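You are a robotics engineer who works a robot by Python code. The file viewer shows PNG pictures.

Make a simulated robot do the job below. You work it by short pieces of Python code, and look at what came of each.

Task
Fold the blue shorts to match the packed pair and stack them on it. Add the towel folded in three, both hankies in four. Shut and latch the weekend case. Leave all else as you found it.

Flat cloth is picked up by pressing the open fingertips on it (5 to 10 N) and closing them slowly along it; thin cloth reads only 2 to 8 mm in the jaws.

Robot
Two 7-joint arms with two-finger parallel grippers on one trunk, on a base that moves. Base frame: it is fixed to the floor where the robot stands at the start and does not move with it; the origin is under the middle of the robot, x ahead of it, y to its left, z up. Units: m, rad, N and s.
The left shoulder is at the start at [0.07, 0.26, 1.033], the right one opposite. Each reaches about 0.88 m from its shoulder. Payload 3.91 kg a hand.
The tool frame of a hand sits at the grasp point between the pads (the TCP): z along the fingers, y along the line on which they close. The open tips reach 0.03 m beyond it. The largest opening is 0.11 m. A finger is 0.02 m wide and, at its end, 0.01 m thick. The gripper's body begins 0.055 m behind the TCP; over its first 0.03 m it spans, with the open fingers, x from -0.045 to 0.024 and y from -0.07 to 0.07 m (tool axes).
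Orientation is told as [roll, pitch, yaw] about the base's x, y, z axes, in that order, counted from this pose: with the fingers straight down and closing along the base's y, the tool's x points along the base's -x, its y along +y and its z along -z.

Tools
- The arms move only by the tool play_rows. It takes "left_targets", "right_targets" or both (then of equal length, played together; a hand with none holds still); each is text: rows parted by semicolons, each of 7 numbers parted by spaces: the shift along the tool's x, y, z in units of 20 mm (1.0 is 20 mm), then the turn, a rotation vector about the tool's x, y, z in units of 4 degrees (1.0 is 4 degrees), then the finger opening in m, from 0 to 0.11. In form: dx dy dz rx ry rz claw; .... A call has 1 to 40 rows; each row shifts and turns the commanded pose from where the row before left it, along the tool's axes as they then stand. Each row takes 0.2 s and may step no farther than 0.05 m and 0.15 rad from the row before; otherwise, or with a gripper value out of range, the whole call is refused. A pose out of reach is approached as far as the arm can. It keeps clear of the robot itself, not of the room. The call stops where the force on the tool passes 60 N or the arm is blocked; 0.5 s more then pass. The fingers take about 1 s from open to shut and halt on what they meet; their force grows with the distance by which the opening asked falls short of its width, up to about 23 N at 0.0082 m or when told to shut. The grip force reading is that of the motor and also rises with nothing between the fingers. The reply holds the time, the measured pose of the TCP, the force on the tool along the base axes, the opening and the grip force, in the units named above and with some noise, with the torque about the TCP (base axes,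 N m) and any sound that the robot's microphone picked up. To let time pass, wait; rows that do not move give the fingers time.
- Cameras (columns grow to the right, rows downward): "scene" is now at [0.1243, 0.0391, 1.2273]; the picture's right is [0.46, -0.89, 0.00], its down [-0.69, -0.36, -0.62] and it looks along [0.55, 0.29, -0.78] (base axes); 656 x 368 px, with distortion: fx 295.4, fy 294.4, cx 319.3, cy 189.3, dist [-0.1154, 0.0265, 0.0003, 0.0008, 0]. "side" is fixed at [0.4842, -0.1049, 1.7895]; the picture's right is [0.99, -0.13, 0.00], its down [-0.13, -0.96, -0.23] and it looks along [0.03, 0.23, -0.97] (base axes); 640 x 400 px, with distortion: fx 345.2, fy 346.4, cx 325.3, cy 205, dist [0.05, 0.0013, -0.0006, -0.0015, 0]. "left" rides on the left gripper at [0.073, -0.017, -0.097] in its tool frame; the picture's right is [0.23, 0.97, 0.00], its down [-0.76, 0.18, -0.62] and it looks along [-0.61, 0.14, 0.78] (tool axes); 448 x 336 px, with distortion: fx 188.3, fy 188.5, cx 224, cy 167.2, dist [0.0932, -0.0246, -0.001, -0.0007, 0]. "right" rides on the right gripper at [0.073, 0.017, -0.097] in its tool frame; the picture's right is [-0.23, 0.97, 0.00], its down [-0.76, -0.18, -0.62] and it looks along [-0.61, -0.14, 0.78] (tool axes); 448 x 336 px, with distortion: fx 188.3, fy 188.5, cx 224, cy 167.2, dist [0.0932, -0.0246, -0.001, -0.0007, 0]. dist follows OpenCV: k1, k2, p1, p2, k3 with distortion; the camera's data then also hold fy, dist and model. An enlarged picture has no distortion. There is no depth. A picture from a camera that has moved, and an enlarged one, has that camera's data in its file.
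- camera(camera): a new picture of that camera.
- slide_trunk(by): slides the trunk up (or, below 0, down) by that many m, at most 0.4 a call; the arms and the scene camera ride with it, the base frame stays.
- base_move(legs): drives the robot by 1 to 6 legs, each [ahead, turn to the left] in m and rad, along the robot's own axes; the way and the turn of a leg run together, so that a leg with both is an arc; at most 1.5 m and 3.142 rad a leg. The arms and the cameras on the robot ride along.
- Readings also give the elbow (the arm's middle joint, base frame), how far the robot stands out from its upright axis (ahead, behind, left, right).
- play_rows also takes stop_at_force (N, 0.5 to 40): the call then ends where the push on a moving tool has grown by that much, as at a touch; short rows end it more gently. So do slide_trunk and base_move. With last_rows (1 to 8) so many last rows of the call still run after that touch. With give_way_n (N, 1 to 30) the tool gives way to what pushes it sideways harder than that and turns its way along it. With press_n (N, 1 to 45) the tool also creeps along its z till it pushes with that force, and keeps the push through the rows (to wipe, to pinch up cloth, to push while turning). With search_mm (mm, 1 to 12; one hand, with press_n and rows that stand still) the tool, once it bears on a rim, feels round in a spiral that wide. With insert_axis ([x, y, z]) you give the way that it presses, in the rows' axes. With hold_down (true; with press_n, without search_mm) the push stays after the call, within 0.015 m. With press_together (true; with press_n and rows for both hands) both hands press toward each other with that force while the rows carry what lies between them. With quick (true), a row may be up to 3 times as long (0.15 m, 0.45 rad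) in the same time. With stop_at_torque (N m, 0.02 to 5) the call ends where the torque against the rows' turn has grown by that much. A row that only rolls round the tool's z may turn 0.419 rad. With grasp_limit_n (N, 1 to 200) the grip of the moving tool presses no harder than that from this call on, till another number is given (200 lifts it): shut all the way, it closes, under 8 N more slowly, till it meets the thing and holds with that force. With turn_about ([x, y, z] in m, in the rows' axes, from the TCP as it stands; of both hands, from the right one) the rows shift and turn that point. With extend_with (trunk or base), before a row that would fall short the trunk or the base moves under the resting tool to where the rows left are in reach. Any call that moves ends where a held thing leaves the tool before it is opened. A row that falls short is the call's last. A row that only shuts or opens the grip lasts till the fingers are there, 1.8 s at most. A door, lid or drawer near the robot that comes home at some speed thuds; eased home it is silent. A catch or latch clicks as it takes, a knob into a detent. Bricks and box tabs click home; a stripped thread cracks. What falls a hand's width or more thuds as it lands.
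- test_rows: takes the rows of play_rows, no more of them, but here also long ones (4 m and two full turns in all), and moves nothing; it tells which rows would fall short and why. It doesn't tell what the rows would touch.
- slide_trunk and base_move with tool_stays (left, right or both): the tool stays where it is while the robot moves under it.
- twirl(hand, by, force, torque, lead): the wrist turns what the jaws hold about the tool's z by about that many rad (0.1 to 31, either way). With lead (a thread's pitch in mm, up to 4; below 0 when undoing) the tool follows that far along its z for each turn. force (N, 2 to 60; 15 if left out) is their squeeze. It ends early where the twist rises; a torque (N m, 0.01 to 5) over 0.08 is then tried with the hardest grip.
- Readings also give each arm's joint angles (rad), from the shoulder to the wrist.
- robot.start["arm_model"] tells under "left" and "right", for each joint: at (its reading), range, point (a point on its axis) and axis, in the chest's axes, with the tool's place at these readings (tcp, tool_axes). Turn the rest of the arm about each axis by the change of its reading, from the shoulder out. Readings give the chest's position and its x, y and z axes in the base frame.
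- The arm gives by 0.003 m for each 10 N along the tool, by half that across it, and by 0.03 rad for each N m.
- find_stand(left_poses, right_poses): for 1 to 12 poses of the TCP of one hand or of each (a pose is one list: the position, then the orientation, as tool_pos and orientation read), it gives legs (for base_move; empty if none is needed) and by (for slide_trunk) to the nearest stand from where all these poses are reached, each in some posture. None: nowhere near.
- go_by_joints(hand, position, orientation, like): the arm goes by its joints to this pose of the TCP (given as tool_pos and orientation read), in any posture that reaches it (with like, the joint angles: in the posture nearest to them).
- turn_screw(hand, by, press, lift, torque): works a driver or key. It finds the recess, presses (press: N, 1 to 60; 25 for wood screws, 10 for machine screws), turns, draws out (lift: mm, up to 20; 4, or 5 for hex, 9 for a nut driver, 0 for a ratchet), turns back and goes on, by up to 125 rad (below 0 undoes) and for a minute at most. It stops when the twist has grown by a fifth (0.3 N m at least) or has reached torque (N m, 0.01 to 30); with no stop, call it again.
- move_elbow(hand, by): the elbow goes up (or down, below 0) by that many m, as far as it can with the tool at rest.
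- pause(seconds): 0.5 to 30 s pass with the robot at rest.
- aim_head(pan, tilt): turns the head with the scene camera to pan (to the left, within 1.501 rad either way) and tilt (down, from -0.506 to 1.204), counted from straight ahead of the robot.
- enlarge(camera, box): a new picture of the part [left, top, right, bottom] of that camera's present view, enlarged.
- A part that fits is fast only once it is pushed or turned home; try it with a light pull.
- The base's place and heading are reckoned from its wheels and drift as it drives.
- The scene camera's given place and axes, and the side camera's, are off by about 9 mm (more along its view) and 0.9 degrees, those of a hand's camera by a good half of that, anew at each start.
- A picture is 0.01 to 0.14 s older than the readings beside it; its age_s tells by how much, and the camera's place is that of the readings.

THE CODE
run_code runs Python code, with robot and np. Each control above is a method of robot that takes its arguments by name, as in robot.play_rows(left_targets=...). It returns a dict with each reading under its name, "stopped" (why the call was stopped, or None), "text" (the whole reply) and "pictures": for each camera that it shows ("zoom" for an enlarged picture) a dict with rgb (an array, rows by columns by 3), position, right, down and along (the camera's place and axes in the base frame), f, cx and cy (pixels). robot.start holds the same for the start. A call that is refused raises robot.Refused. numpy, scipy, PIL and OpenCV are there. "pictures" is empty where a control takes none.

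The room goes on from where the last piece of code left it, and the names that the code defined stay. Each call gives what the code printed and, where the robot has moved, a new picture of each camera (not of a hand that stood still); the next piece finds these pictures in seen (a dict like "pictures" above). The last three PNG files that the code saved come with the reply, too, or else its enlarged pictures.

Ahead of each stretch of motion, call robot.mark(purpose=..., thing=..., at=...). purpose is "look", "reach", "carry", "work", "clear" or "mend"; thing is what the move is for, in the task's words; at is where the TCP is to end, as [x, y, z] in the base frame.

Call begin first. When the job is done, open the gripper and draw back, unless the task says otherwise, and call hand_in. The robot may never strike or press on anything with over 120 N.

Request:
begin()

```text
The code runs in /workdir/runs/start0.
time: 0.0
left_tool_pos: [0.3545, 0.525, 1.0226]
left_orientation: [0.0, -0.002, 0.0]
left_contact_force: [0.0, 0.0, 0.0]
left_moment: [0.0, 0.0, 0.0]
left_opening: 0.1101
left_gripper_force: 0.1
left_joint angles: [-0.002, 2.351, 0.059, 1.939, -1.274, 0.735, 2.08]
left_elbow: [0.102, 0.528, 1.3]
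right_tool_pos: [0.3118, 0.0556, 1.0224]
right_orientation: [0.0, 0.0, 0.0]
right_contact_force: [0.0, 0.0, 0.0]
right_moment: [0.0, 0.0, 0.0]
right_opening: 0.1101
right_gripper_force: 0.0
right_joint angles: [2.398, -0.082, -1.515, 1.911, -1.197, 0.754, -2.546]
right_elbow: [0.322, -0.198, 1.31]
trunk travel left (down, up): [-0.543, 0.397]
robot x, y, heading: [0.0046, -0.0014, -0.0]
stands out: [0.41, 0.28, 0.61, 0.32]
chest position: [0.0001, 0.0003, 1.0324]
chest axes: [[1.0, 0.0, -0.0001], [0.0, 1.0, -0.0002], [0.0001, 0.0002, 1.0]]
head pan, tilt: [0.482, 0.897]
at 0 s; pictures: scene, right, left, side
```

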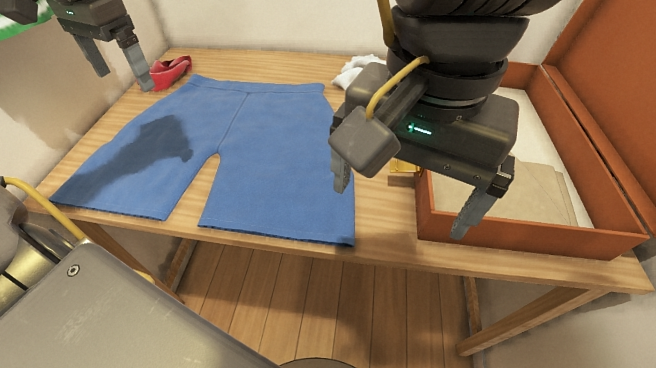

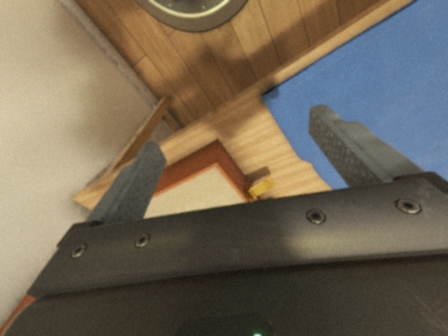

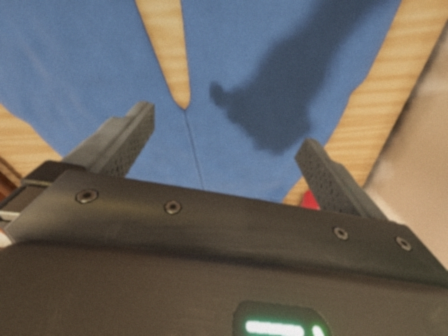

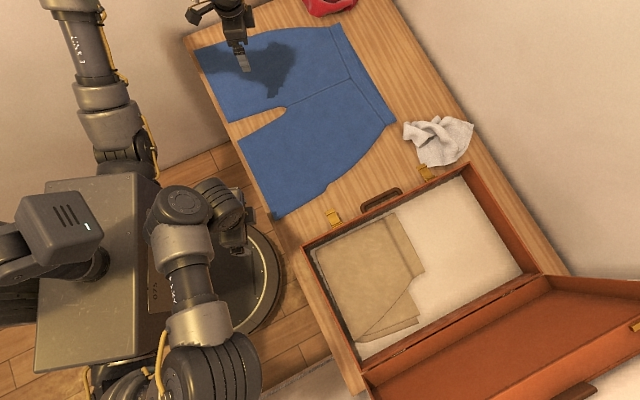

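```python
from PIL import Image
import json
print(robot.start.keys())
for k,v in robot.start['pictures'].items():
    print(k,{a:(b if a!='rgb' else b.shape) for a,b in v.items()})
print(robot.start['arm_model'])
r=robot.enlarge(camera='side',box=[290,170,560,400])
Image.fromarray(r['pictures']['zoom']['rgb']).save('z1.png')
print({a:(b if a!='rgb' else b.shape) for a,b in r['pictures']['zoom'].items()})
r=robot.enlarge(camera='side',box=[180,0,480,230])
Image.fromarray(r['pictures']['zoom']['rgb']).save('z2.png')
r=robot.enlarge(camera='side',box=[300,190,440,360])
Image.fromarray(r['pictures']['zoom']['rgb']).save('z3.png')
```

```text
dict_keys(['stopped', 'text', 'time', 'left_tool_pos', 'left_orientation', 'left_contact_force', 'left_moment', 'left_opening', 'left_gripper_force', 'left_joint angles', 'left_elbow', 'right_tool_pos', 'right_orientation', 'right_contact_force', 'right_moment', 'right_opening', 'right_gripper_force', 'right_joint angles', 'right_elbow', 'trunk travel left (down, up)', 'robot x, y, heading', 'stands out', 'chest position', 'chest axes', 'head pan, tilt', 'pictures', 'arm_model'])
scene {'position': array([0.1243, 0.0391, 1.2273]), 'right': array([ 4.633e-01, -8.862e-01,  2.000e-04]), 'down': array([-0.6923, -0.362 , -0.6242]), 'along': array([ 0.5533,  0.2891, -0.7812]), 'f': 295.4, 'cx': 319.3, 'cy': 189.3, 'fy': 294.4, 'dist': array([-0.1154,  0.0265,  0.0003,  0.0008,  0.    ]), 'model': 'radial', 'age_s': 0.049, 'rgb': (368, 656, 3)}
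right {'position': array([0.2381, 0.0705, 1.1201]), 'right': array([ 2.278e-01,  9.737e-01, -8.000e-04]), 'down': array([ 0.7609, -0.1774,  0.6242]), 'along': array([ 0.6077, -0.1428, -0.7812]), 'f': 188.3, 'cx': 224.0, 'cy': 167.2, 'fy': 188.5, 'dist': array([ 0.0932, -0.0246, -0.001 , -0.0007,  0.    ]), 'model': 'radial', 'age_s': 0.032, 'rgb': (336, 448, 3)}
left {'position': array([0.2825, 0.5079, 1.1201]), 'right': array([-0.226 ,  0.9741, -0.002 ]), 'down': array([0.7605, 0.1776, 0.6246]), 'along': array([ 0.6088,  0.1397, -0.781 ]), 'f': 188.3, 'cx': 224.0, 'cy': 167.2, 'fy': 188.5, 'dist': array([ 0.0932, -0.0246, -0.001 , -0.0007,  0.    ]), 'model': 'radial', 'age_s': 0.05, 'rgb': (336, 448, 3)}
side {'position': array([ 0.4842, -0.1049,  1.7895]), 'right': array([ 0.9912, -0.1324,  0.    ]), 'down': array([-0.1288, -0.9648, -0.2292]), 'along': array([ 0.0303,  0.2272, -0.9734]), 'f': 345.2, 'cx': 325.3, 'cy': 205.0, 'fy': 346.4, 'dist': array([ 0.05  ,  0.0013, -0.0006, -0.0015,  0.    ]), 'model': 'radial', 'age_s': 0.033, 'rgb': (400, 640, 3)}
{'left': {'at': [-0.00209, 2.35061, 0.05917, 1.93976, -1.27322, 0.73443, 2.08061], 'range': [[-1.15192, 2.96706], [-0.40143, 2.56563], [-2.56563, 2.56563], [0.03491, 2.51327], [-1.46608, 1.46608], [-2.00713, 2.00713], [-3.00197, 3.00197]], 'point': [[0.0699, 0.1875, 0.0001], [0.0699, 0.2599, 0.0001], [0.07, 0.3406, 0.08], [0.1014, 0.5276, 0.2675], [0.3285, 0.4792, 0.2381], [0.354, 0.5245, 0.1806], [0.354, 0.5245, 0.1256]], 'axis': [[0.0, -1.0, -0.0002], [1.0, 0.0, -0.002], [-0.0014, -0.7109, -0.7033], [0.0577, 0.7021, -0.7097], [-0.3614, -0.648, -0.6704], [-0.8728, 0.488, -0.0012], [-0.0012, 0.0003, 1.0]], 'slides': [False, False, False, False, False, False, False], 'tcp': [0.3542, 0.5245, -0.0094], 'tool_axes': [[-1.0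, 0.0, -0.0012], [0.0, 1.0, -0.0003], [0.0012, -0.0003, -1.0]]}, 'right': {'at': [2.39843, -0.08168, -1.51495, 1.91096, -1.19799, 0.75381, -2.54713], 'range': [[-1.15192, 2.96706], [-0.40143, 2.56563], [-2.56563, 2.56563], [0.03491, 2.51327], [-1.46608, 1.46608], [-2.00713, 2.00713], [-3.00197, 3.00197]], 'point': [[0.0699, -0.188, 0.0], [0.0699, -0.2604, 0.0], [0.1464, -0.2512, 0.0833], [0.3221, -0.1988, 0.2771], [0.2675, 0.0253, 0.2367], [0.3115, 0.0551, 0.1802], [0.3115, 0.0551, 0.1252]], 'axis': [[0.0, -1.0, -0.0002], [0.7364, 0.0002, -0.6766], [0.6743, 0.0814, 0.7339], [-0.7321, -0.0559, 0.6789], [0.6036, 0.4087, 0.6846], [-0.5607, 0.828, 0.0], [0.0002, 0.0002, -1.0]], 'slides': [False, False, False, False, False, False, False], 'tcp': [0.3115, 0.0551, -0.0098], 'tool_axes': [[-1.0, -0.0008, -0.0002], [-0.0008, 1.0, 0.0002], [0.0002, 0.0002, -1.0]]}}
{'position': array([ 0.4842, -0.1049,  1.7895]), 'right': array([ 0.9912, -0.1324,  0.    ]), 'down': array([-0.1288, -0.9648, -0.2292]), 'along': array([ 0.0303,  0.2272, -0.9734]), 'f': 605.7, 'cx': 148.9, 'cy': 60.9, 'age_s': 0.033, 'rgb': (397, 640, 3)}
at 0 s; pictures: z1.png, z2.png, z3.png
```

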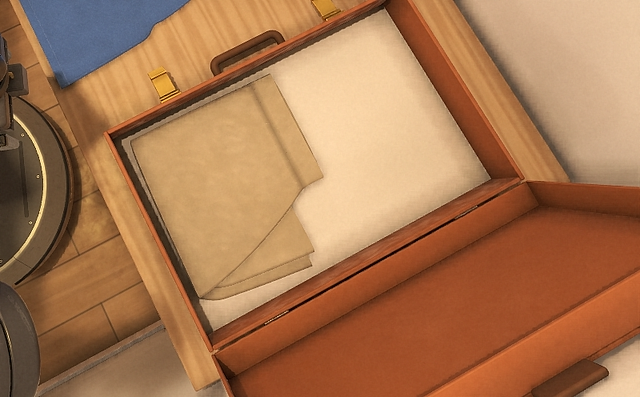

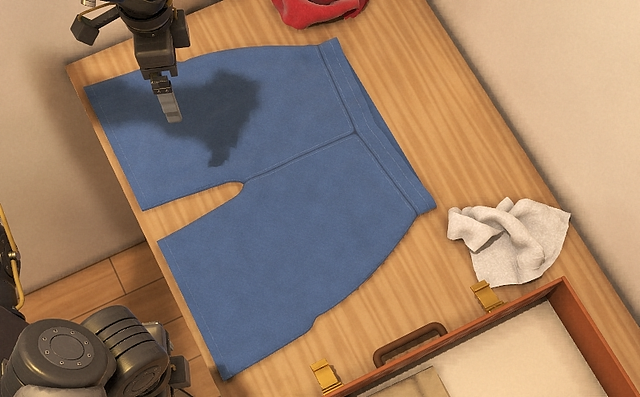

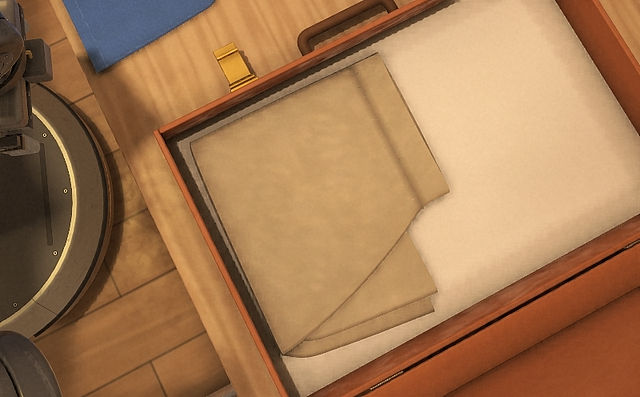

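```python
def zoom(cam,box,name=None):
    r=robot.enlarge(camera=cam,box=box)
    p=r['pictures']['zoom']
    if name: Image.fromarray(p['rgb']).save(name)
    return p
zoom('side',[380,95,500,195],'z1.png')
zoom('scene',[120,30,220,110],'z2.png')
zoom('scene',[380,40,656,290],'z3.png')
```

```text
at 0 s; pictures: z1.png, z2.png, z3.png
```

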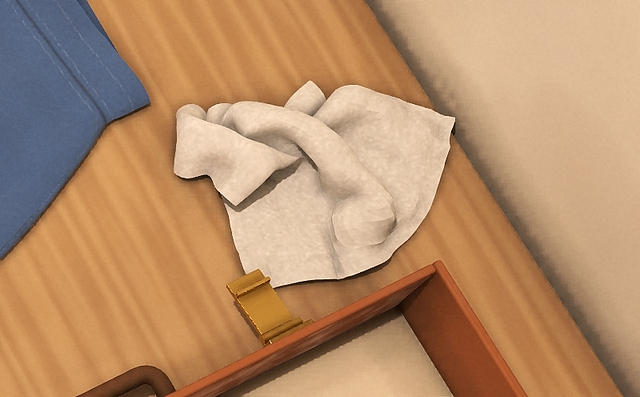

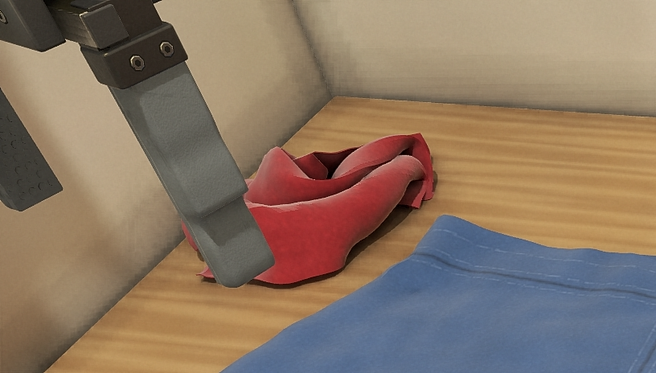

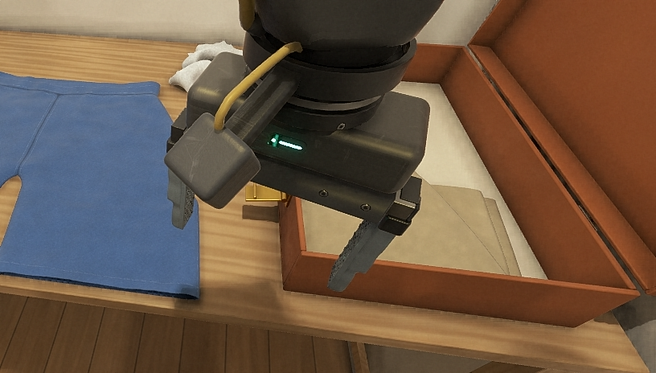

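```python
zoom('scene',[0,0,130,90],'z1.png')
robot.mark(purpose='look',thing='towel',at=[0.3545,0.525,1.0226])
r=robot.aim_head(pan=1.1,tilt=0.55)
print(r['text'])
```

```text
time: 1.4
left_tool_pos: [0.3545, 0.525, 1.0226]
left_orientation: [-0.002, -0.002, 0.0]
left_contact_force: [0.0, 0.0, 0.0]
left_moment: [0.0, -0.01, 0.0]
left_opening: 0.1101
left_gripper_force: 0.0
left_joint angles: [-0.002, 2.351, 0.059, 1.939, -1.274, 0.735, 2.08]
left_elbow: [0.102, 0.528, 1.3]
right_tool_pos: [0.3117, 0.0557, 1.0224]
right_orientation: [0.0, 0.0, 0.0]
right_contact_force: [-0.1, 0.0, 0.1]
right_moment: [0.0, -0.01, 0.0]
right_opening: 0.1101
right_gripper_force: 0.0
right_joint angles: [2.398, -0.082, -1.515, 1.911, -1.197, 0.754, -2.546]
right_elbow: [0.322, -0.198, 1.31]
trunk travel left (down, up): [-0.543, 0.397]
robot x, y, heading: [0.0046, -0.0014, -0.0]
stands out: [0.41, 0.28, 0.61, 0.32]
chest position: [0.0001, 0.0003, 1.0324]
chest axes: [[1.0, 0.0, -0.0001], [0.0, 1.0, -0.0003], [0.0001, 0.0003, 1.0]]
head pan, tilt: [1.1, 0.55]
at 1 s; pictures: scene, side, z1.png
```

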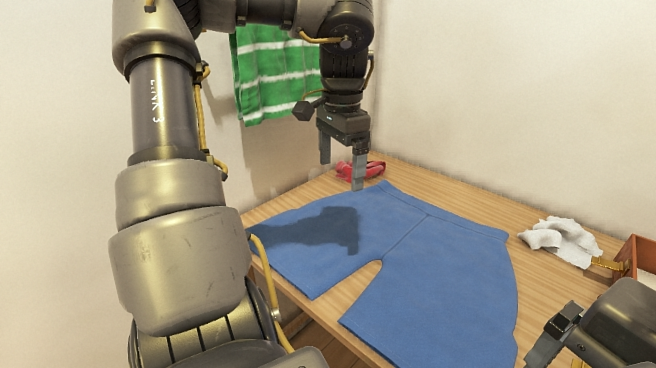

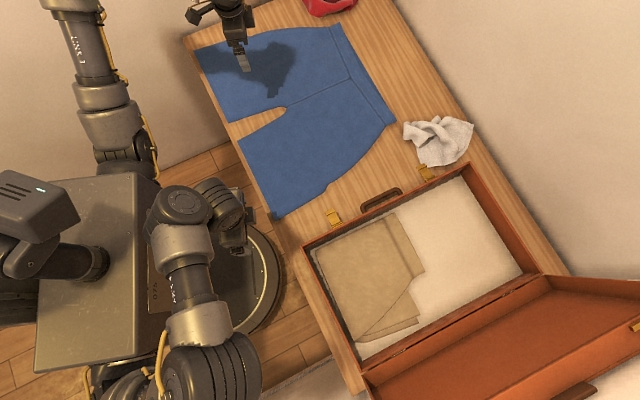

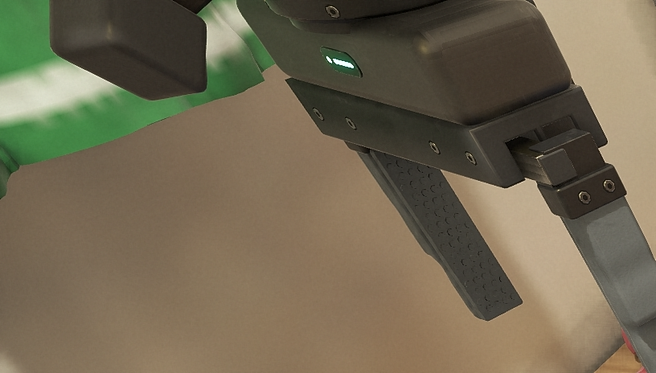

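```python
import cv2
from scipy.spatial.transform import Rotation as Rot
np.set_printoptions(precision=4,suppress=True,linewidth=160)
def Kd(p):
    K=np.array([[p['f'],0,p['cx']],[0,p.get('fy',p['f']),p['cy']],[0,0,1.]])
    d=np.array(p['dist'],float) if p.get('dist') is not None else np.zeros(5)
    return K,d
def Rcam(p):
    M=np.array([p['right'],p['down'],p['along']],float)
    U,S,Vt=np.linalg.svd(M); return U@Vt
def ray(p,uv):
    K,d=Kd(p)
    x=cv2.undistortPointsIter(np.array(uv,float).reshape(-1,1,2),K,d,None,None,(3,100,1e-9)).reshape(-1,2)
    v=np.c_[x,np.ones(len(x))]@Rcam(p)
    v/=np.linalg.norm(v,axis=1)[:,None]
    return v if np.ndim(uv)>1 else v[0]
def onz(p,uv,z):
    v=ray(p,uv); o=np.array(p['position'],float)
    t=(z-o[2])/v[...,2]
    return o+v*np.asarray(t)[...,None]
def proj(p,X):
    K,d=Kd(p); X=np.array(X,float)
    Xc=(X.reshape(-1,3)-p['position'])@Rcam(p).T
    uv,_=cv2.projectPoints(Xc,np.zeros(3),np.zeros(3),K,d)
    uv=uv.reshape(-1,2)
    return uv if X.ndim>1 else uv[0]
def tri(obs):
    A=np.zeros((3,3));b=np.zeros(3);L=[]
    for p,uv in obs:
        v=ray(p,uv);o=np.array(p['position'],float);M=np.eye(3)-np.outer(v,v);A+=M;b+=M@o;L.append((M,o))
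    X=np.linalg.solve(A,b)
    return X,[float(np.linalg.norm(M@(X-o))) for M,o in L]
S0=robot.start['pictures']
sc1=seen['scene']; sd1=seen['side']
def up(p,s,name,box=None):
    im=Image.fromarray(p['rgb'])
    if box: im=im.crop(box)
    im.resize((int(im.width*s),int(im.height*s)),Image.BICUBIC).save(name)
up(S0['scene'],2,'a.png'); up(sd1,2,'b.png'); up(sc1,2,'c.png')
```

```text
at 1 s; pictures: a.png, b.png, c.png
```

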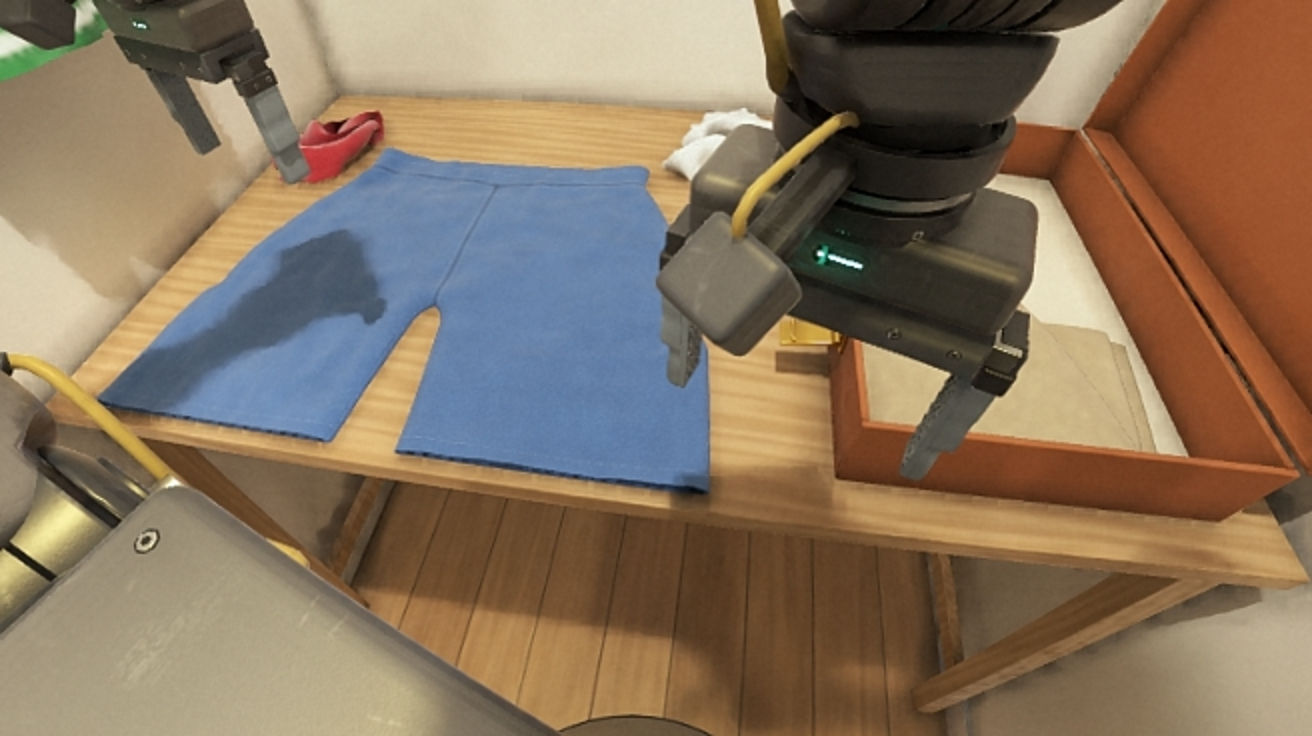

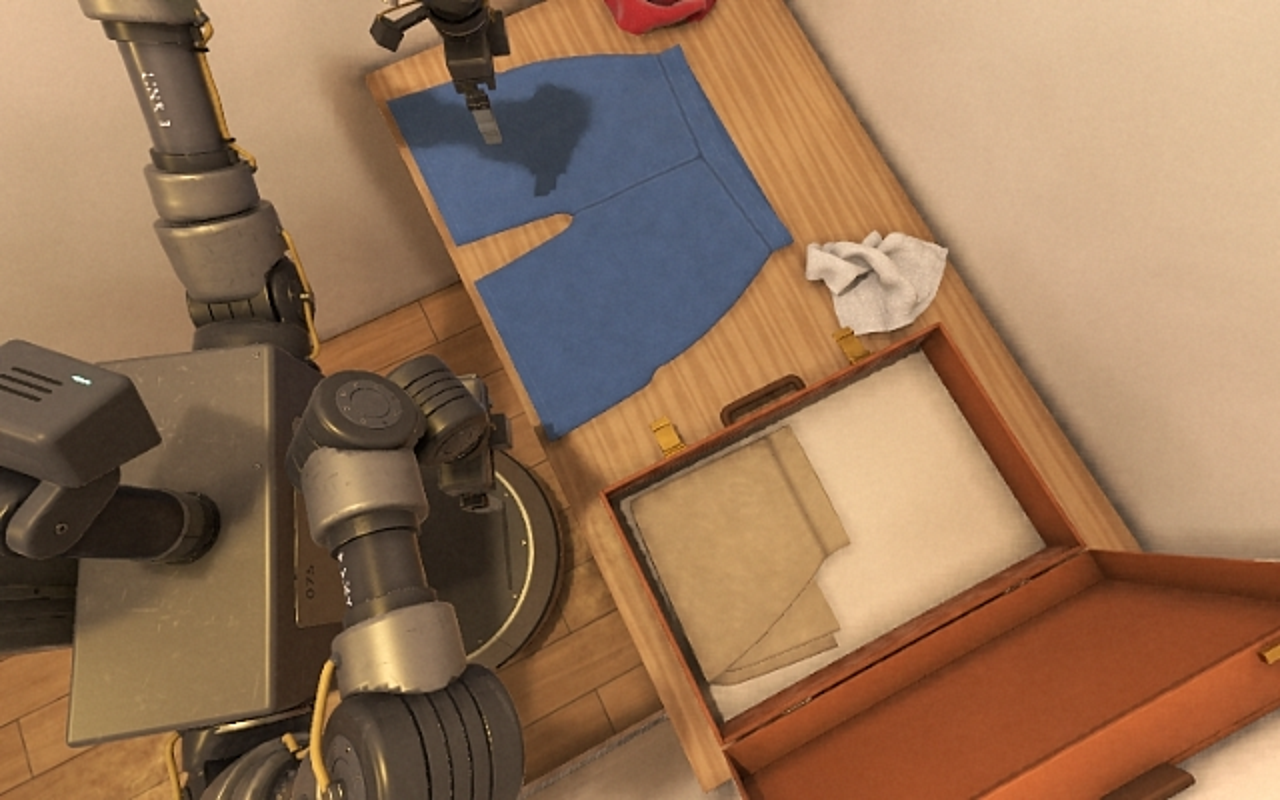

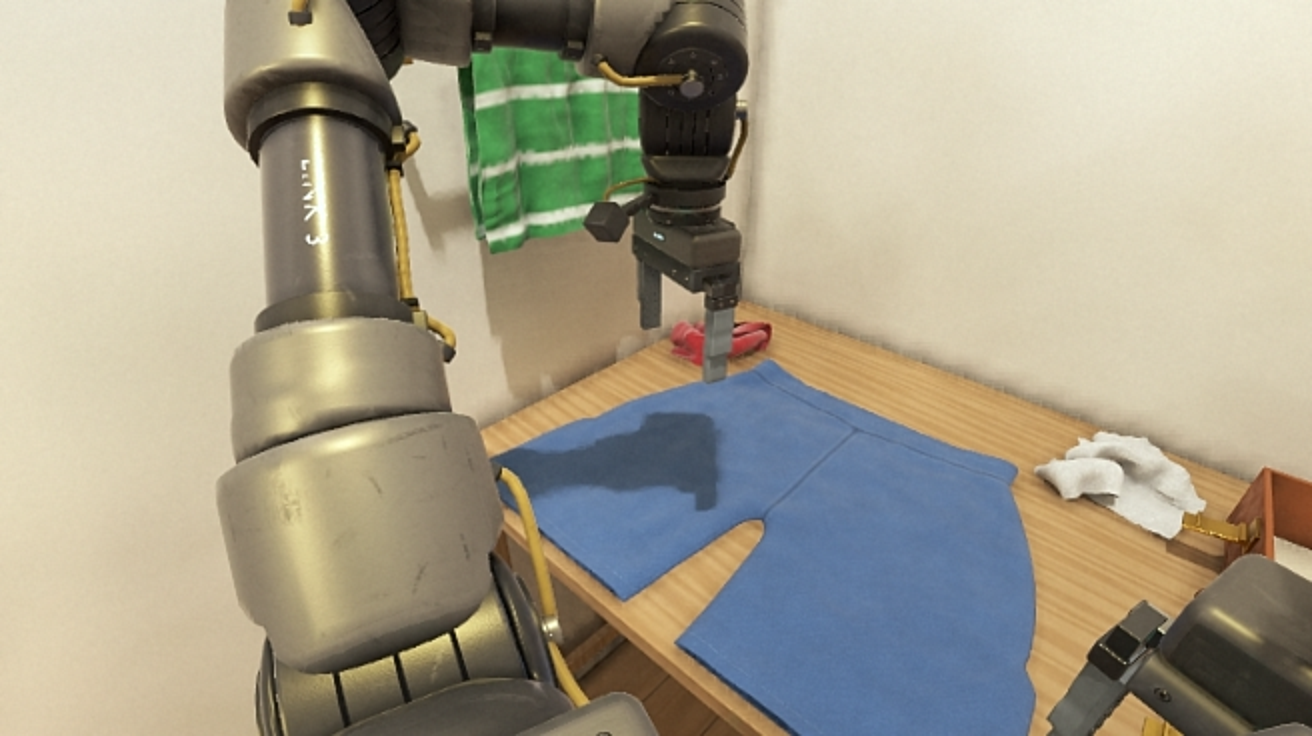

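```python
sc0=S0['scene']
pts={'hemLo':((99,402),(387,101),None),'hemLi':((331,441),(456,246),(624,601)),'hemRi':((396,452),(475,284),(675,642)),'hemRo':((709,492),(553,440),None),
'crotch':((436,306),(572,215),(762,519)),'wL':((388,148),(679,45),(770,360)),'wR':((648,168),(793,242),(1018,466)),'seam':((498,186),(700,156),(856,430)),
'caseNL':((863,421),(603,493),None),'caseNR':((1291,470),(722,740),None),'caseFR':((1080,130),(1085,548),None),'caseFL':(None,(940,323),(1266,467)),
'tabNR':((1303,582),(706,792),None)}
h=lambda q:(np.array(q)+.5)/2-.5
for k,(a,b,c) in pts.items():
    obs=[(p,h(q)) for p,q in ((sc0,a),(sd1,b),(sc1,c)) if q]
    print(k,*tri(obs))
print('crotch L',tri([(sc0,h((436,306))),(S0['left'],(185,109))]),tri([(sd1,h((572,215))),(S0['left'],(185,109))]))
print('hemRo R',tri([(sc0,h((709,492))),(S0['right'],(262,94))]),tri([(sd1,h((553,440))),(S0['right'],(262,94))]))
```

```text
hemLo [0.154  0.7122 0.7652] [0.0047512468699232886, 0.004751246869923264]
hemLi [0.2478 0.4301 0.7767] [0.003977129830297831, 0.006013466558907842, 0.004428284775713224]
hemRi [0.27   0.3665 0.7747] [0.00375762262639887, 0.003063577898192849, 0.003523289249908987]
hemRo [0.3641 0.1015 0.7742] [0.005171683416379199, 0.005171683416379184]
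crotch [0.4349 0.4583 0.7778] [0.005274023796157612, 0.007119027514702791, 0.004590748282597055]
wL [0.6463 0.7249 0.7975] [0.004770379992871595, 0.008781699274177674, 0.006880342720043648]
wR [0.7722 0.3641 0.7901] [0.003943828864250665, 0.002828903294579266, 0.003542153708200052]
seam [0.6524 0.5329 0.7815] [0.00417456870334207, 0.006722784967630648, 0.004218516694389669]
caseNL [0.4331 0.0062 0.854 ] [0.002657524867194983, 0.0026575248671950446]
caseNR [ 0.5417 -0.3159  0.8615] [0.005624491090314935, 0.00562449109031488]
caseFR [ 1.0435 -0.1487  0.864 ] [0.005278654918695653, 0.005278654918695586]
caseFL [0.9309 0.1773 0.8666] [0.003848174103034679, 0.0038481741030346804]
tabNR [ 0.5168 -0.3945  0.7694] [0.005152448483588888, 0.005152448483589064]
crotch L (array([0.4399, 0.4657, 0.7621]), [0.001232161617392172, 0.0012321616173921865]) (array([0.4326, 0.4675, 0.7754]), [0.00015923118325361502, 0.00015923118325349684])
hemRo R (array([0.3578, 0.1023, 0.7838]), [0.007158257966533107, 0.007158257966533177]) (array([0.3639, 0.1101, 0.7653]), [0.0015388964534051677, 0.0015388964534051176])
at 1 s; pictures: none, as the robot has not moved
```

```python
TH=0.331
eu=np.array([np.cos(TH),np.sin(TH),0]); ev=np.array([-np.sin(TH),np.cos(TH),0]); ez=np.array([0,0,1.])
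def B(u,v,z): return u*eu+v*ev+z*ez
def T(X):
    X=np.array(X,float); return np.stack([X@eu,X@ev,X[...,2]],-1)
from PIL import ImageDraw
def ortho(p,z,ur,vr,res=0.001,name=None,grid=0.05,marks=None,ret=False):
    # picture: up = +u, left = +v
    us=np.arange(ur[1],ur[0],-res); vs=np.arange(vr[1],vr[0],-res)
    U,V=np.meshgrid(us,vs,indexing='ij')
    X=U[...,None]*eu+V[...,None]*ev+z*ez
    K,d=Kd(p); Xc=(X-p['position'])@Rcam(p).T
    x=Xc[...,0]/Xc[...,2]; y=Xc[...,1]/Xc[...,2]; r2=x*x+y*y
    f=1+d[0]*r2+d[1]*r2**2+d[4]*r2**3
    xd=x*f+2*d[2]*x*y+d[3]*(r2+2*x*x); yd=y*f+d[2]*(r2+2*y*y)+2*d[3]*x*y
    mx=(K[0,0]*xd+K[0,2]).astype('f4'); my=(K[1,1]*yd+K[1,2]).astype('f4')
    bad=(Xc[...,2]<=0.01)|(r2>3.0); mx[bad]=-10
    a=cv2.remap(np.ascontiguousarray(p['rgb']),mx,my,cv2.INTER_CUBIC)
    im=Image.fromarray(a); 
    if grid:
        dr=ImageDraw.Draw(im,'RGBA')
        for u in np.arange(np.ceil(ur[0]/grid)*grid,ur[1],grid):
            yy=(ur[1]-u)/res; dr.line([(0,yy),(im.width,yy)],fill=(255,255,255,70)); dr.text((2,yy),'%.2f'%u,fill=(255,255,0,255))
        for v in np.arange(np.ceil(vr[0]/grid)*grid,vr[1],grid):
            xx=(vr[1]-v)/res; dr.line([(xx,0),(xx,im.height)],fill=(255,255,255,70)); dr.text((xx+2,2),'%.2f'%v,fill=(255,255,0,255))
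        for m in (marks or []):
            xx=(vr[1]-m[1])/res; yy=(ur[1]-m[0])/res; dr.ellipse([xx-3,yy-3,xx+3,yy+3],outline=(255,0,255,255))
    if name: im.save(name)
    return a if ret else None
ortho(sd1,0.775,(0.25,1.1),(-0.65,0.8),0.001,'a.png')
ortho(sc0,0.775,(0.25,1.1),(-0.65,0.8),0.001,'b.png')
ortho(sc1,0.775,(0.25,1.1),(-0.65,0.8),0.001,'c.png')
```

```text
at 1 s; pictures: a.png, b.png, c.png
```

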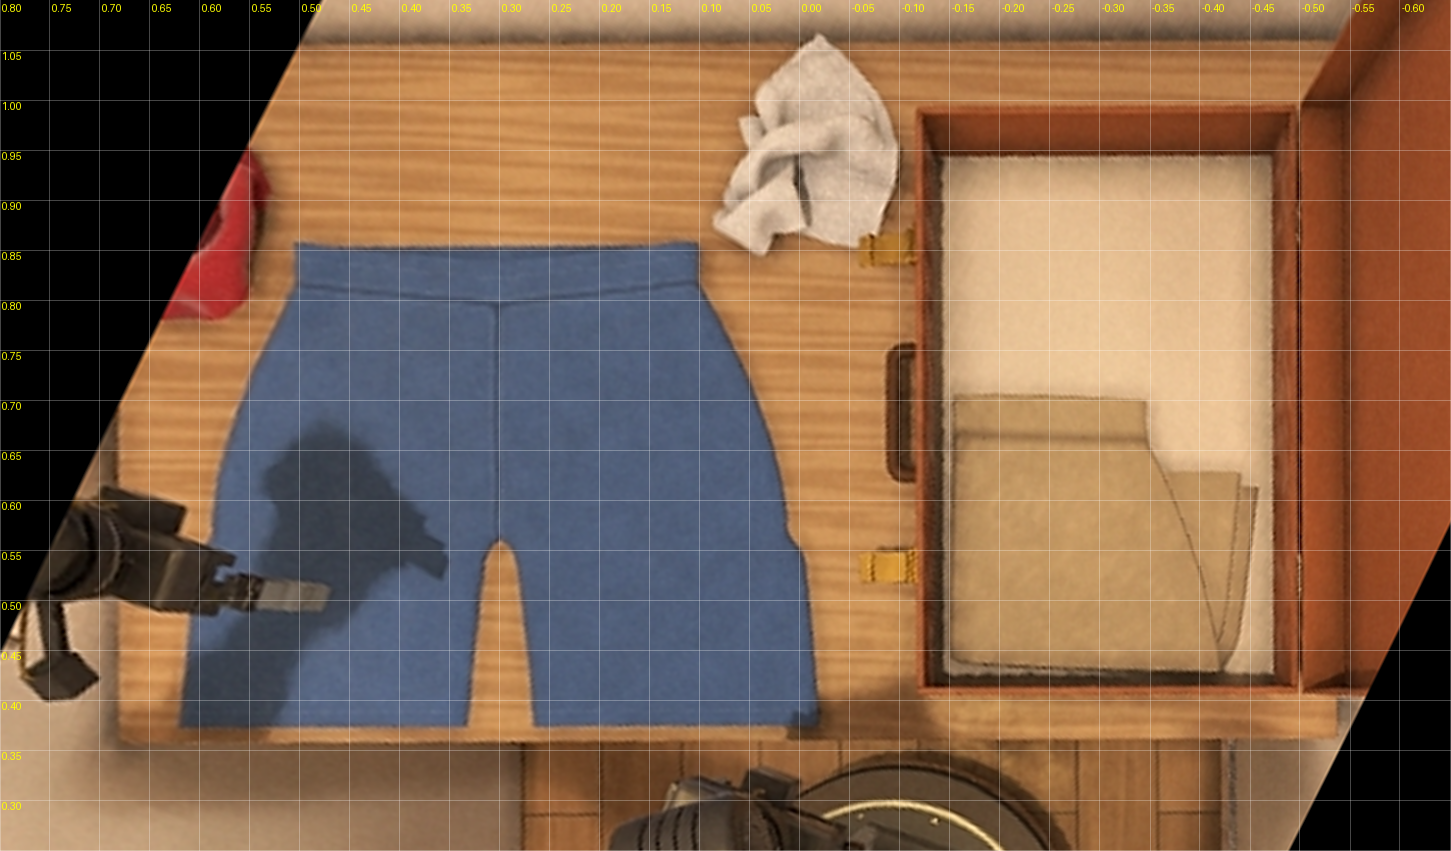

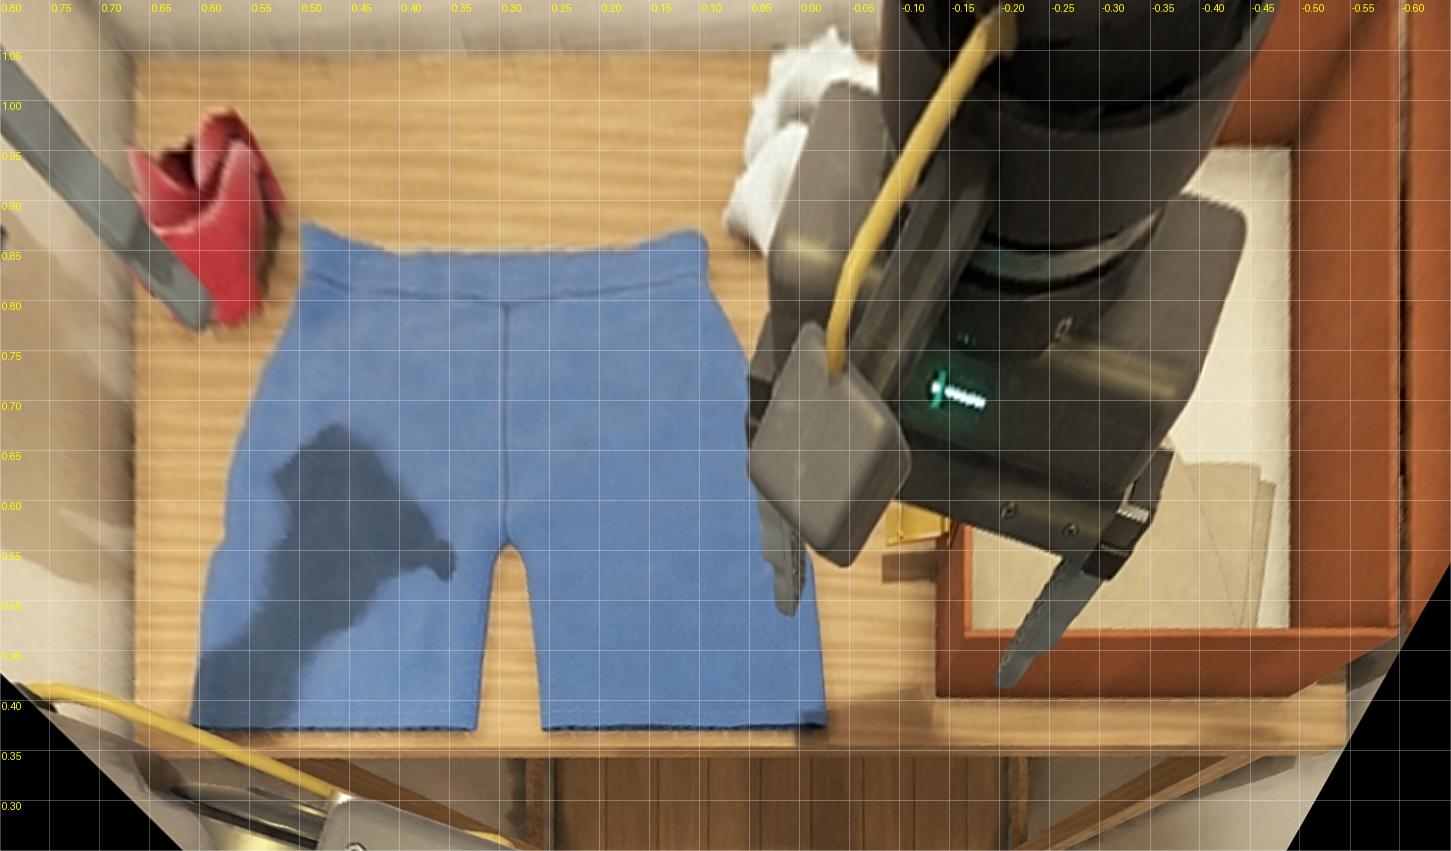

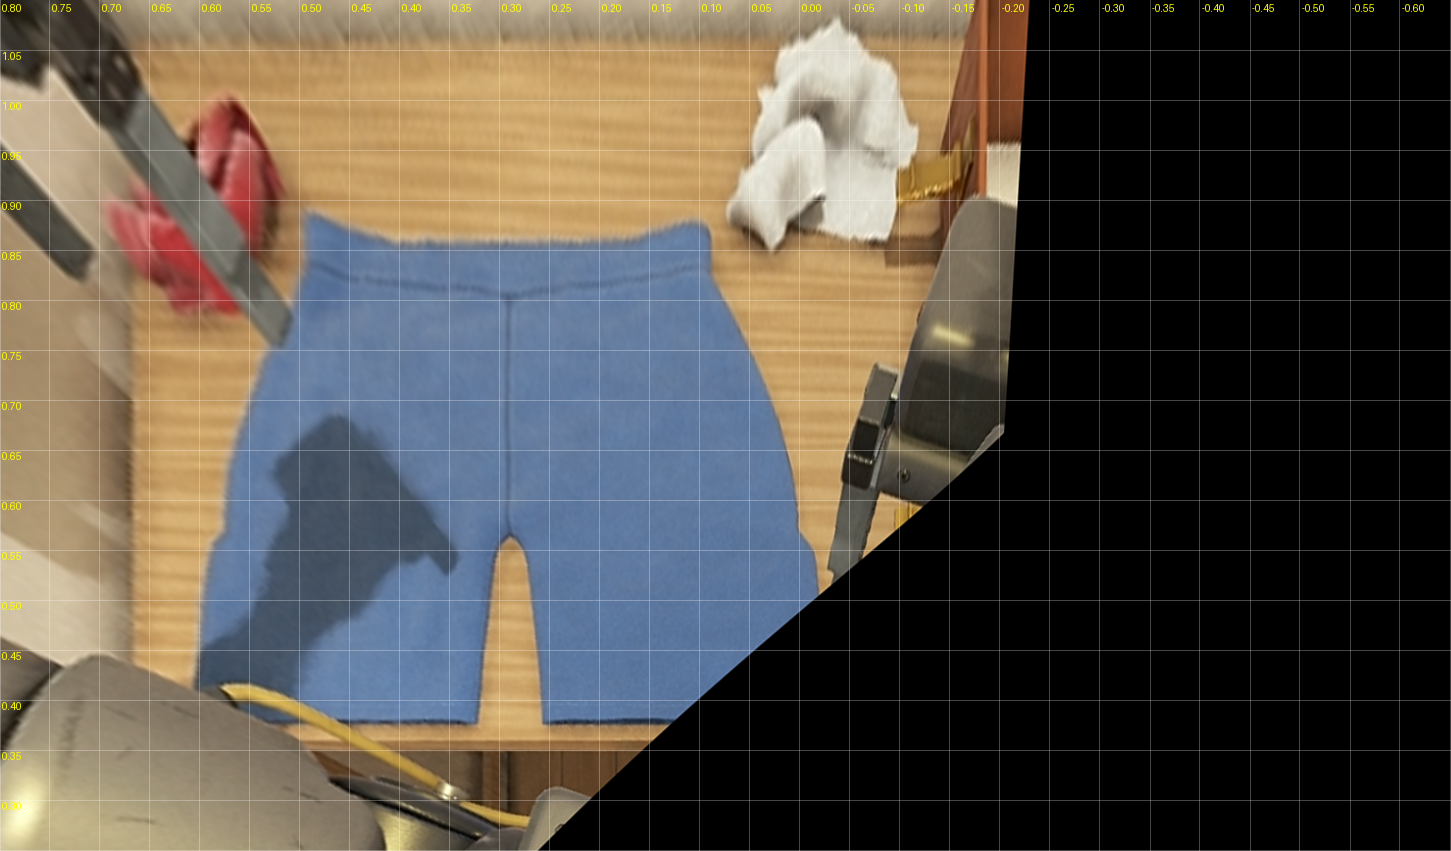

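```python
import time
print('cam side',T(sd1['position']))
for q in [(322,342),(455,283),(527,784),(668,712)]:
    print('floor',T(onz(sd1,h(q),0)))
for q in [(330,570),(365,485),(945,560),(965,690)]:
    print('floor sc',T(onz(sc0,h(q),0)))
p=zoom('side',[305,200,435,350]); ortho(p,0.795,(0.39,0.75),(-0.5,-0.1),0.0004,'a.png',grid=0.05)
zoom('side',[370,250,440,350],'b.png')
zoom('side',[480,260,640,400],'c.png')
print(robot.test_rows(left_targets='-2 0 2 0 0 0 0.11')['text'])
print(robot.test_rows(left_targets='-2 0 2 0 0 0 0.11').keys())
```

```text
cam side [ 0.4238 -0.2566  1.7895]
floor [-0.0947  0.6845  0.    ]
floor [0.2891 0.6852 0.    ]
floor [-0.0444 -0.5479  0.    ]
floor [ 0.318  -0.5597  0.    ]
floor sc [0.4679 0.7322 0.    ]
floor sc [0.6809 0.7417 0.    ]
floor sc [ 0.6945 -0.6003  0.    ]
floor sc [ 0.4229 -0.6041  0.    ]
every row is in reach
dict_keys(['stopped', 'text', 'every row is in reach', 'pictures'])
at 1 s; pictures: scene, side, a.png, b.png, c.png
```

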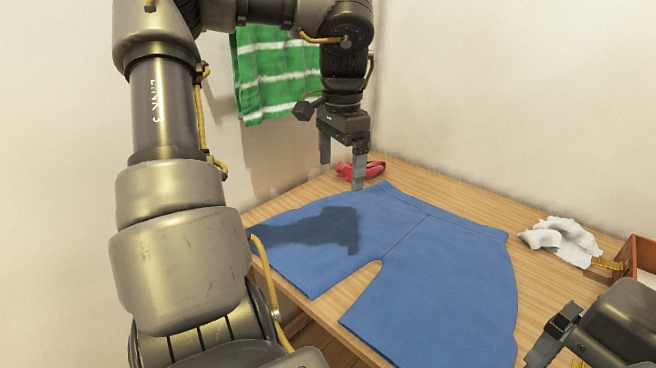

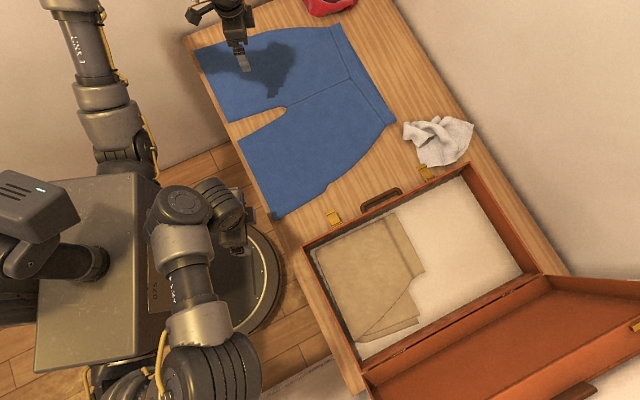

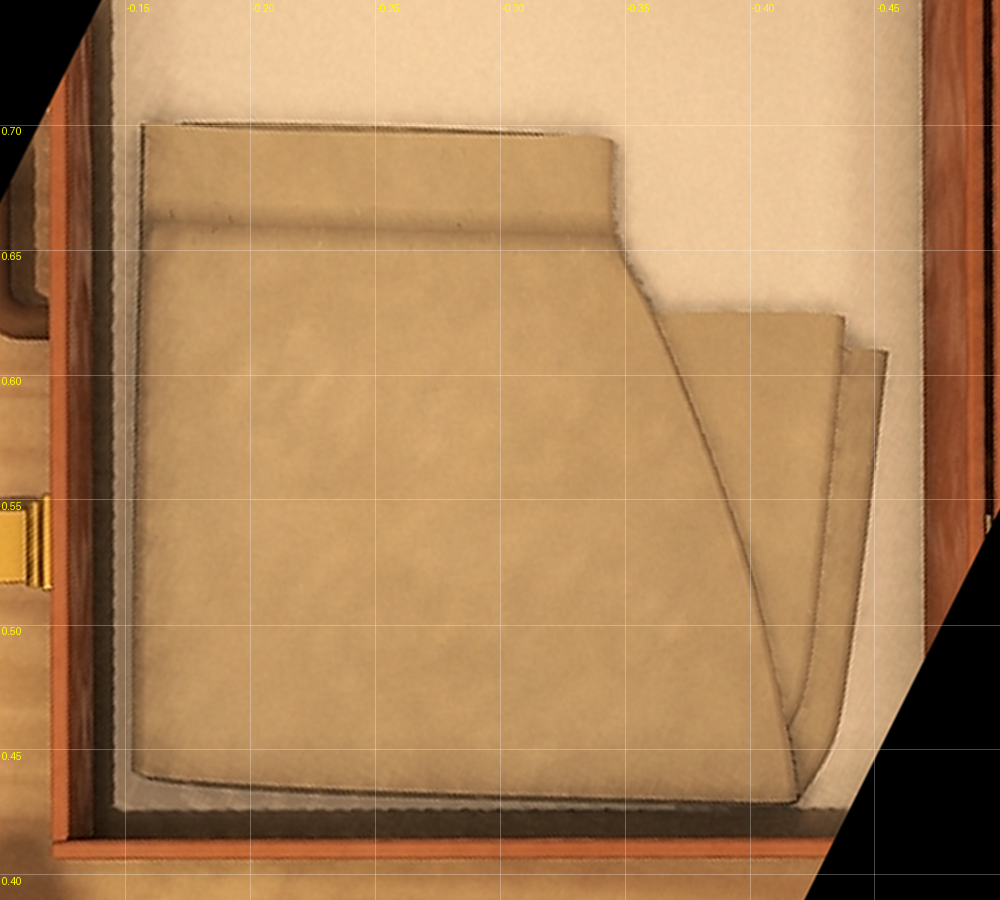

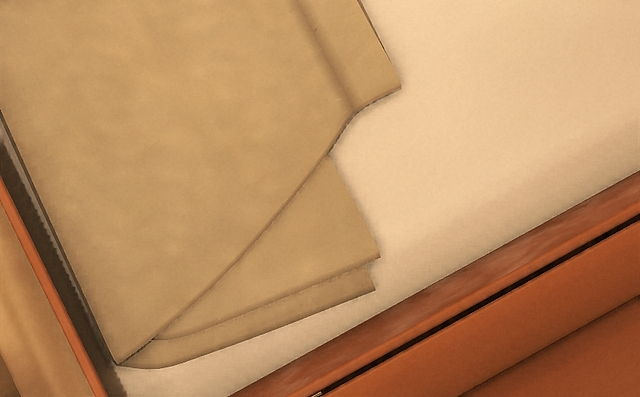

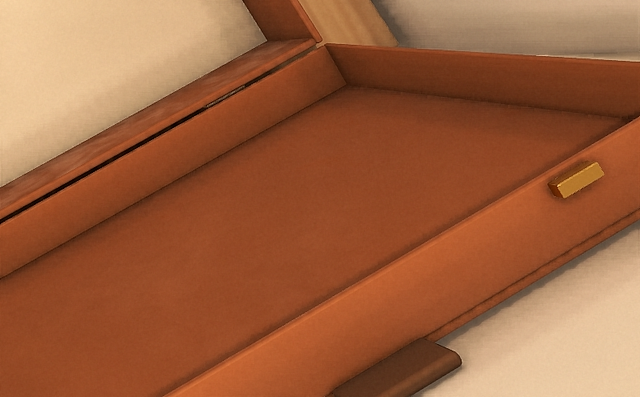

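```python
zoom('side',[20,150,300,400],'a.png')
zoom('side',[110,150,230,340],'b.png')
for z in (1.1,1.12,1.15):
    print(z,[onz(sd1,h(q),z) for q in [(270,345),(272,710),(68,745)]])
AM=robot.start['arm_model']
def fk(hand,q,full=False):
    m=AM[hand]; Rr=np.eye(3); t=np.zeros(3); P=[];A=[]
    for i in range(7):
        p=Rr@np.array(m['point'][i])+t; a=Rr@np.array(m['axis'][i]); a/=np.linalg.norm(a)
        P.append(p);A.append(a)
        Ri=Rot.from_rotvec(a*(q[i]-m['at'][i])).as_matrix()
        Rr=Ri@Rr; t=Ri@(t-p)+p
    tcp=Rr@np.array(m['tcp'])+t; Rt=Rr@np.array(m['tool_axes']).T
    return (tcp,Rt,np.array(P),np.array(A)) if full else (tcp,Rt)
for hd in ('left','right'):
    x,Rt,P,A=fk(hd,np.zeros(7),True); print(hd,x,'\n',Rt,'\n',P,'\n',A)
```

```text
1.1 [array([0.1255, 0.1764, 1.1   ]), array([ 0.1269, -0.1753,  1.1   ]), array([-0.045 , -0.1764,  1.1   ])]
1.12 [array([0.1359, 0.1683, 1.12  ]), array([ 0.1372, -0.1733,  1.12  ]), array([-0.0296, -0.1743,  1.12  ])]
1.15 [array([0.1515, 0.156 , 1.15  ]), array([ 0.1528, -0.1702,  1.15  ]), array([-0.0066, -0.1712,  1.15  ])]
left [ 0.0701  0.2602 -0.8778] 
 [[-1.     -0.      0.0002]
 [-0.      1.      0.0002]
 [-0.0002  0.0002 -1.    ]] 
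 [[ 0.0699  0.1875  0.0001]
 [ 0.0699  0.2599  0.0001]
 [ 0.0699  0.26   -0.1135]
 [ 0.101   0.26   -0.3783]
 [ 0.07    0.2601 -0.6103]
 [ 0.07    0.2602 -0.6878]
 [ 0.07    0.2601 -0.7428]] 
 [[ 0.     -1.     -0.0002]
 [ 1.     -0.      0.0001]
 [-0.0001 -0.0002  1.    ]
 [-0.     -1.     -0.0003]
 [ 1.      0.      0.0001]
 [ 0.     -1.     -0.0002]
 [-0.0002 -0.0002  1.    ]]
right [ 0.0699 -0.2603 -0.8781] 
 [[-1.      0.     -0.0001]
 [ 0.      1.      0.0002]
 [ 0.0001  0.0002 -1.    ]] 
 [[ 0.0699 -0.188   0.    ]
 [ 0.0699 -0.2604 -0.    ]
 [ 0.0699 -0.2604 -0.1135]
 [ 0.1009 -0.2604 -0.3785]
 [ 0.07   -0.2603 -0.6106]
 [ 0.0699 -0.2603 -0.6881]
 [ 0.0699 -0.2603 -0.7431]] 
 [[ 0.     -1.     -0.0002]
 [-1.      0.0001 -0.0001]
 [ 0.      0.0002 -1.    ]
 [-0.0001 -1.     -0.0002]
 [-1.      0.0001  0.    ]
 [-0.0001 -1.     -0.0002]
 [-0.0001  0.0002 -1.    ]]
at 1 s; pictures: a.png, b.png
```

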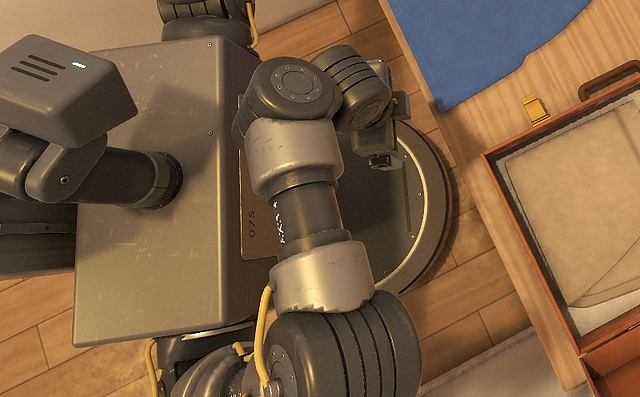

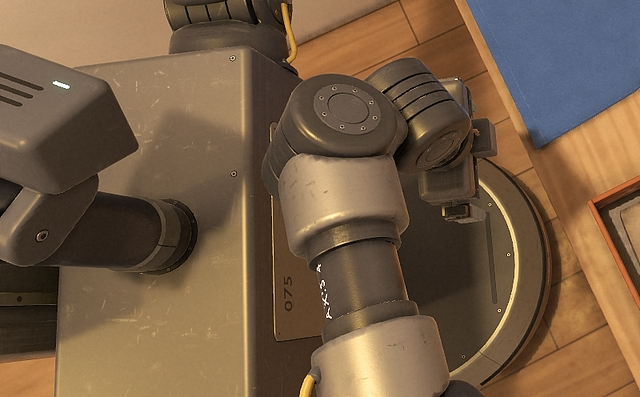

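```python
def onv(p,uv,v):
    d=ray(p,uv); o=np.array(p['position'],float); t=(v-o@ev)/(d@ev); return o+d*np.asarray(t)[...,None]
def onu(p,uv,u):
    d=ray(p,uv); o=np.array(p['position'],float); t=(u-o@eu)/(d@eu); return o+d*np.asarray(t)[...,None]
for v in (0.60,0.63,0.66):
    print(v,[T(onv(sc1,h(q),v)) for q in [(492,252),(470,55),(590,232),(742,105)]])
print(T(tri([(sc1,h((492,252))),(sc0,h((0,78)))])[0]))
# chest bottom
for q in [(310,362),(318,372)]:
    d=ray(sd1,h(q)); o=sd1['position']; print(o+d*(0.128-o[0])/d[0])
# lid
pz=zoom('side',[480,260,640,400])
for q in [(165,396),(640,120),(578,180),(452,350),(325,45),(640,62),(345,85),(630,120)]:
    print(q,[T(onz(pz,q,z)) for z in (0.86,1.15,1.2)])
zoom('scene',[200,0,400,140],'a.png')
```

```text
0.6 [array([0.4528, 0.6   , 1.0447]), array([0.4535, 0.6   , 1.243 ]), array([0.5966, 0.6   , 1.0339]), array([0.9059, 0.6   , 1.1621])]
0.63 [array([0.4711, 0.63  , 1.0328]), array([0.4718, 0.63  , 1.2421]), array([0.6228, 0.63  , 1.0215]), array([0.9491, 0.63  , 1.1567])]
0.66 [array([0.4894, 0.66  , 1.021 ]), array([0.4901, 0.66  , 1.2411]), array([0.649 , 0.66  , 1.0091]), array([0.9922, 0.66  , 1.1514])]
[0.3351 0.3619 1.1274]
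[0.128  0.1827 1.0205]
[0.128  0.1764 1.0016]
(165, 396) [array([ 0.658 , -0.6628,  0.86  ]), array([ 0.5849, -0.536 ,  1.15  ]), array([ 0.5723, -0.5142,  1.2   ])]
(640, 120) [array([ 1.1613, -0.6626,  0.86  ]), array([ 0.9312, -0.5359,  1.15  ]), array([ 0.8915, -0.5141,  1.2   ])]
(578, 180) [array([ 1.0794, -0.679 ,  0.86  ]), array([ 0.8749, -0.5472,  1.15  ]), array([ 0.8396, -0.5245,  1.2   ])]
(452, 350) [array([ 0.8965, -0.7421,  0.86  ]), array([ 0.749 , -0.5906,  1.15  ]), array([ 0.7236, -0.5645,  1.2   ])]
(325, 45) [array([ 0.9465, -0.4814,  0.86  ]), array([ 0.7834, -0.4112,  1.15  ]), array([ 0.7553, -0.3991,  1.2   ])]
(640, 62) [array([ 1.1938, -0.622 ,  0.86  ]), array([ 0.9536, -0.508 ,  1.15  ]), array([ 0.9122, -0.4883,  1.2   ])]
(345, 85) [array([ 0.9422, -0.5189,  0.86  ]), array([ 0.7805, -0.4371,  1.15  ]), array([ 0.7526, -0.423 ,  1.2   ])]
(630, 120) [array([ 1.1533, -0.6586,  0.86  ]), array([ 0.9257, -0.5332,  1.15  ]), array([ 0.8864, -0.5116,  1.2   ])]
at 1 s; pictures: a.png
```

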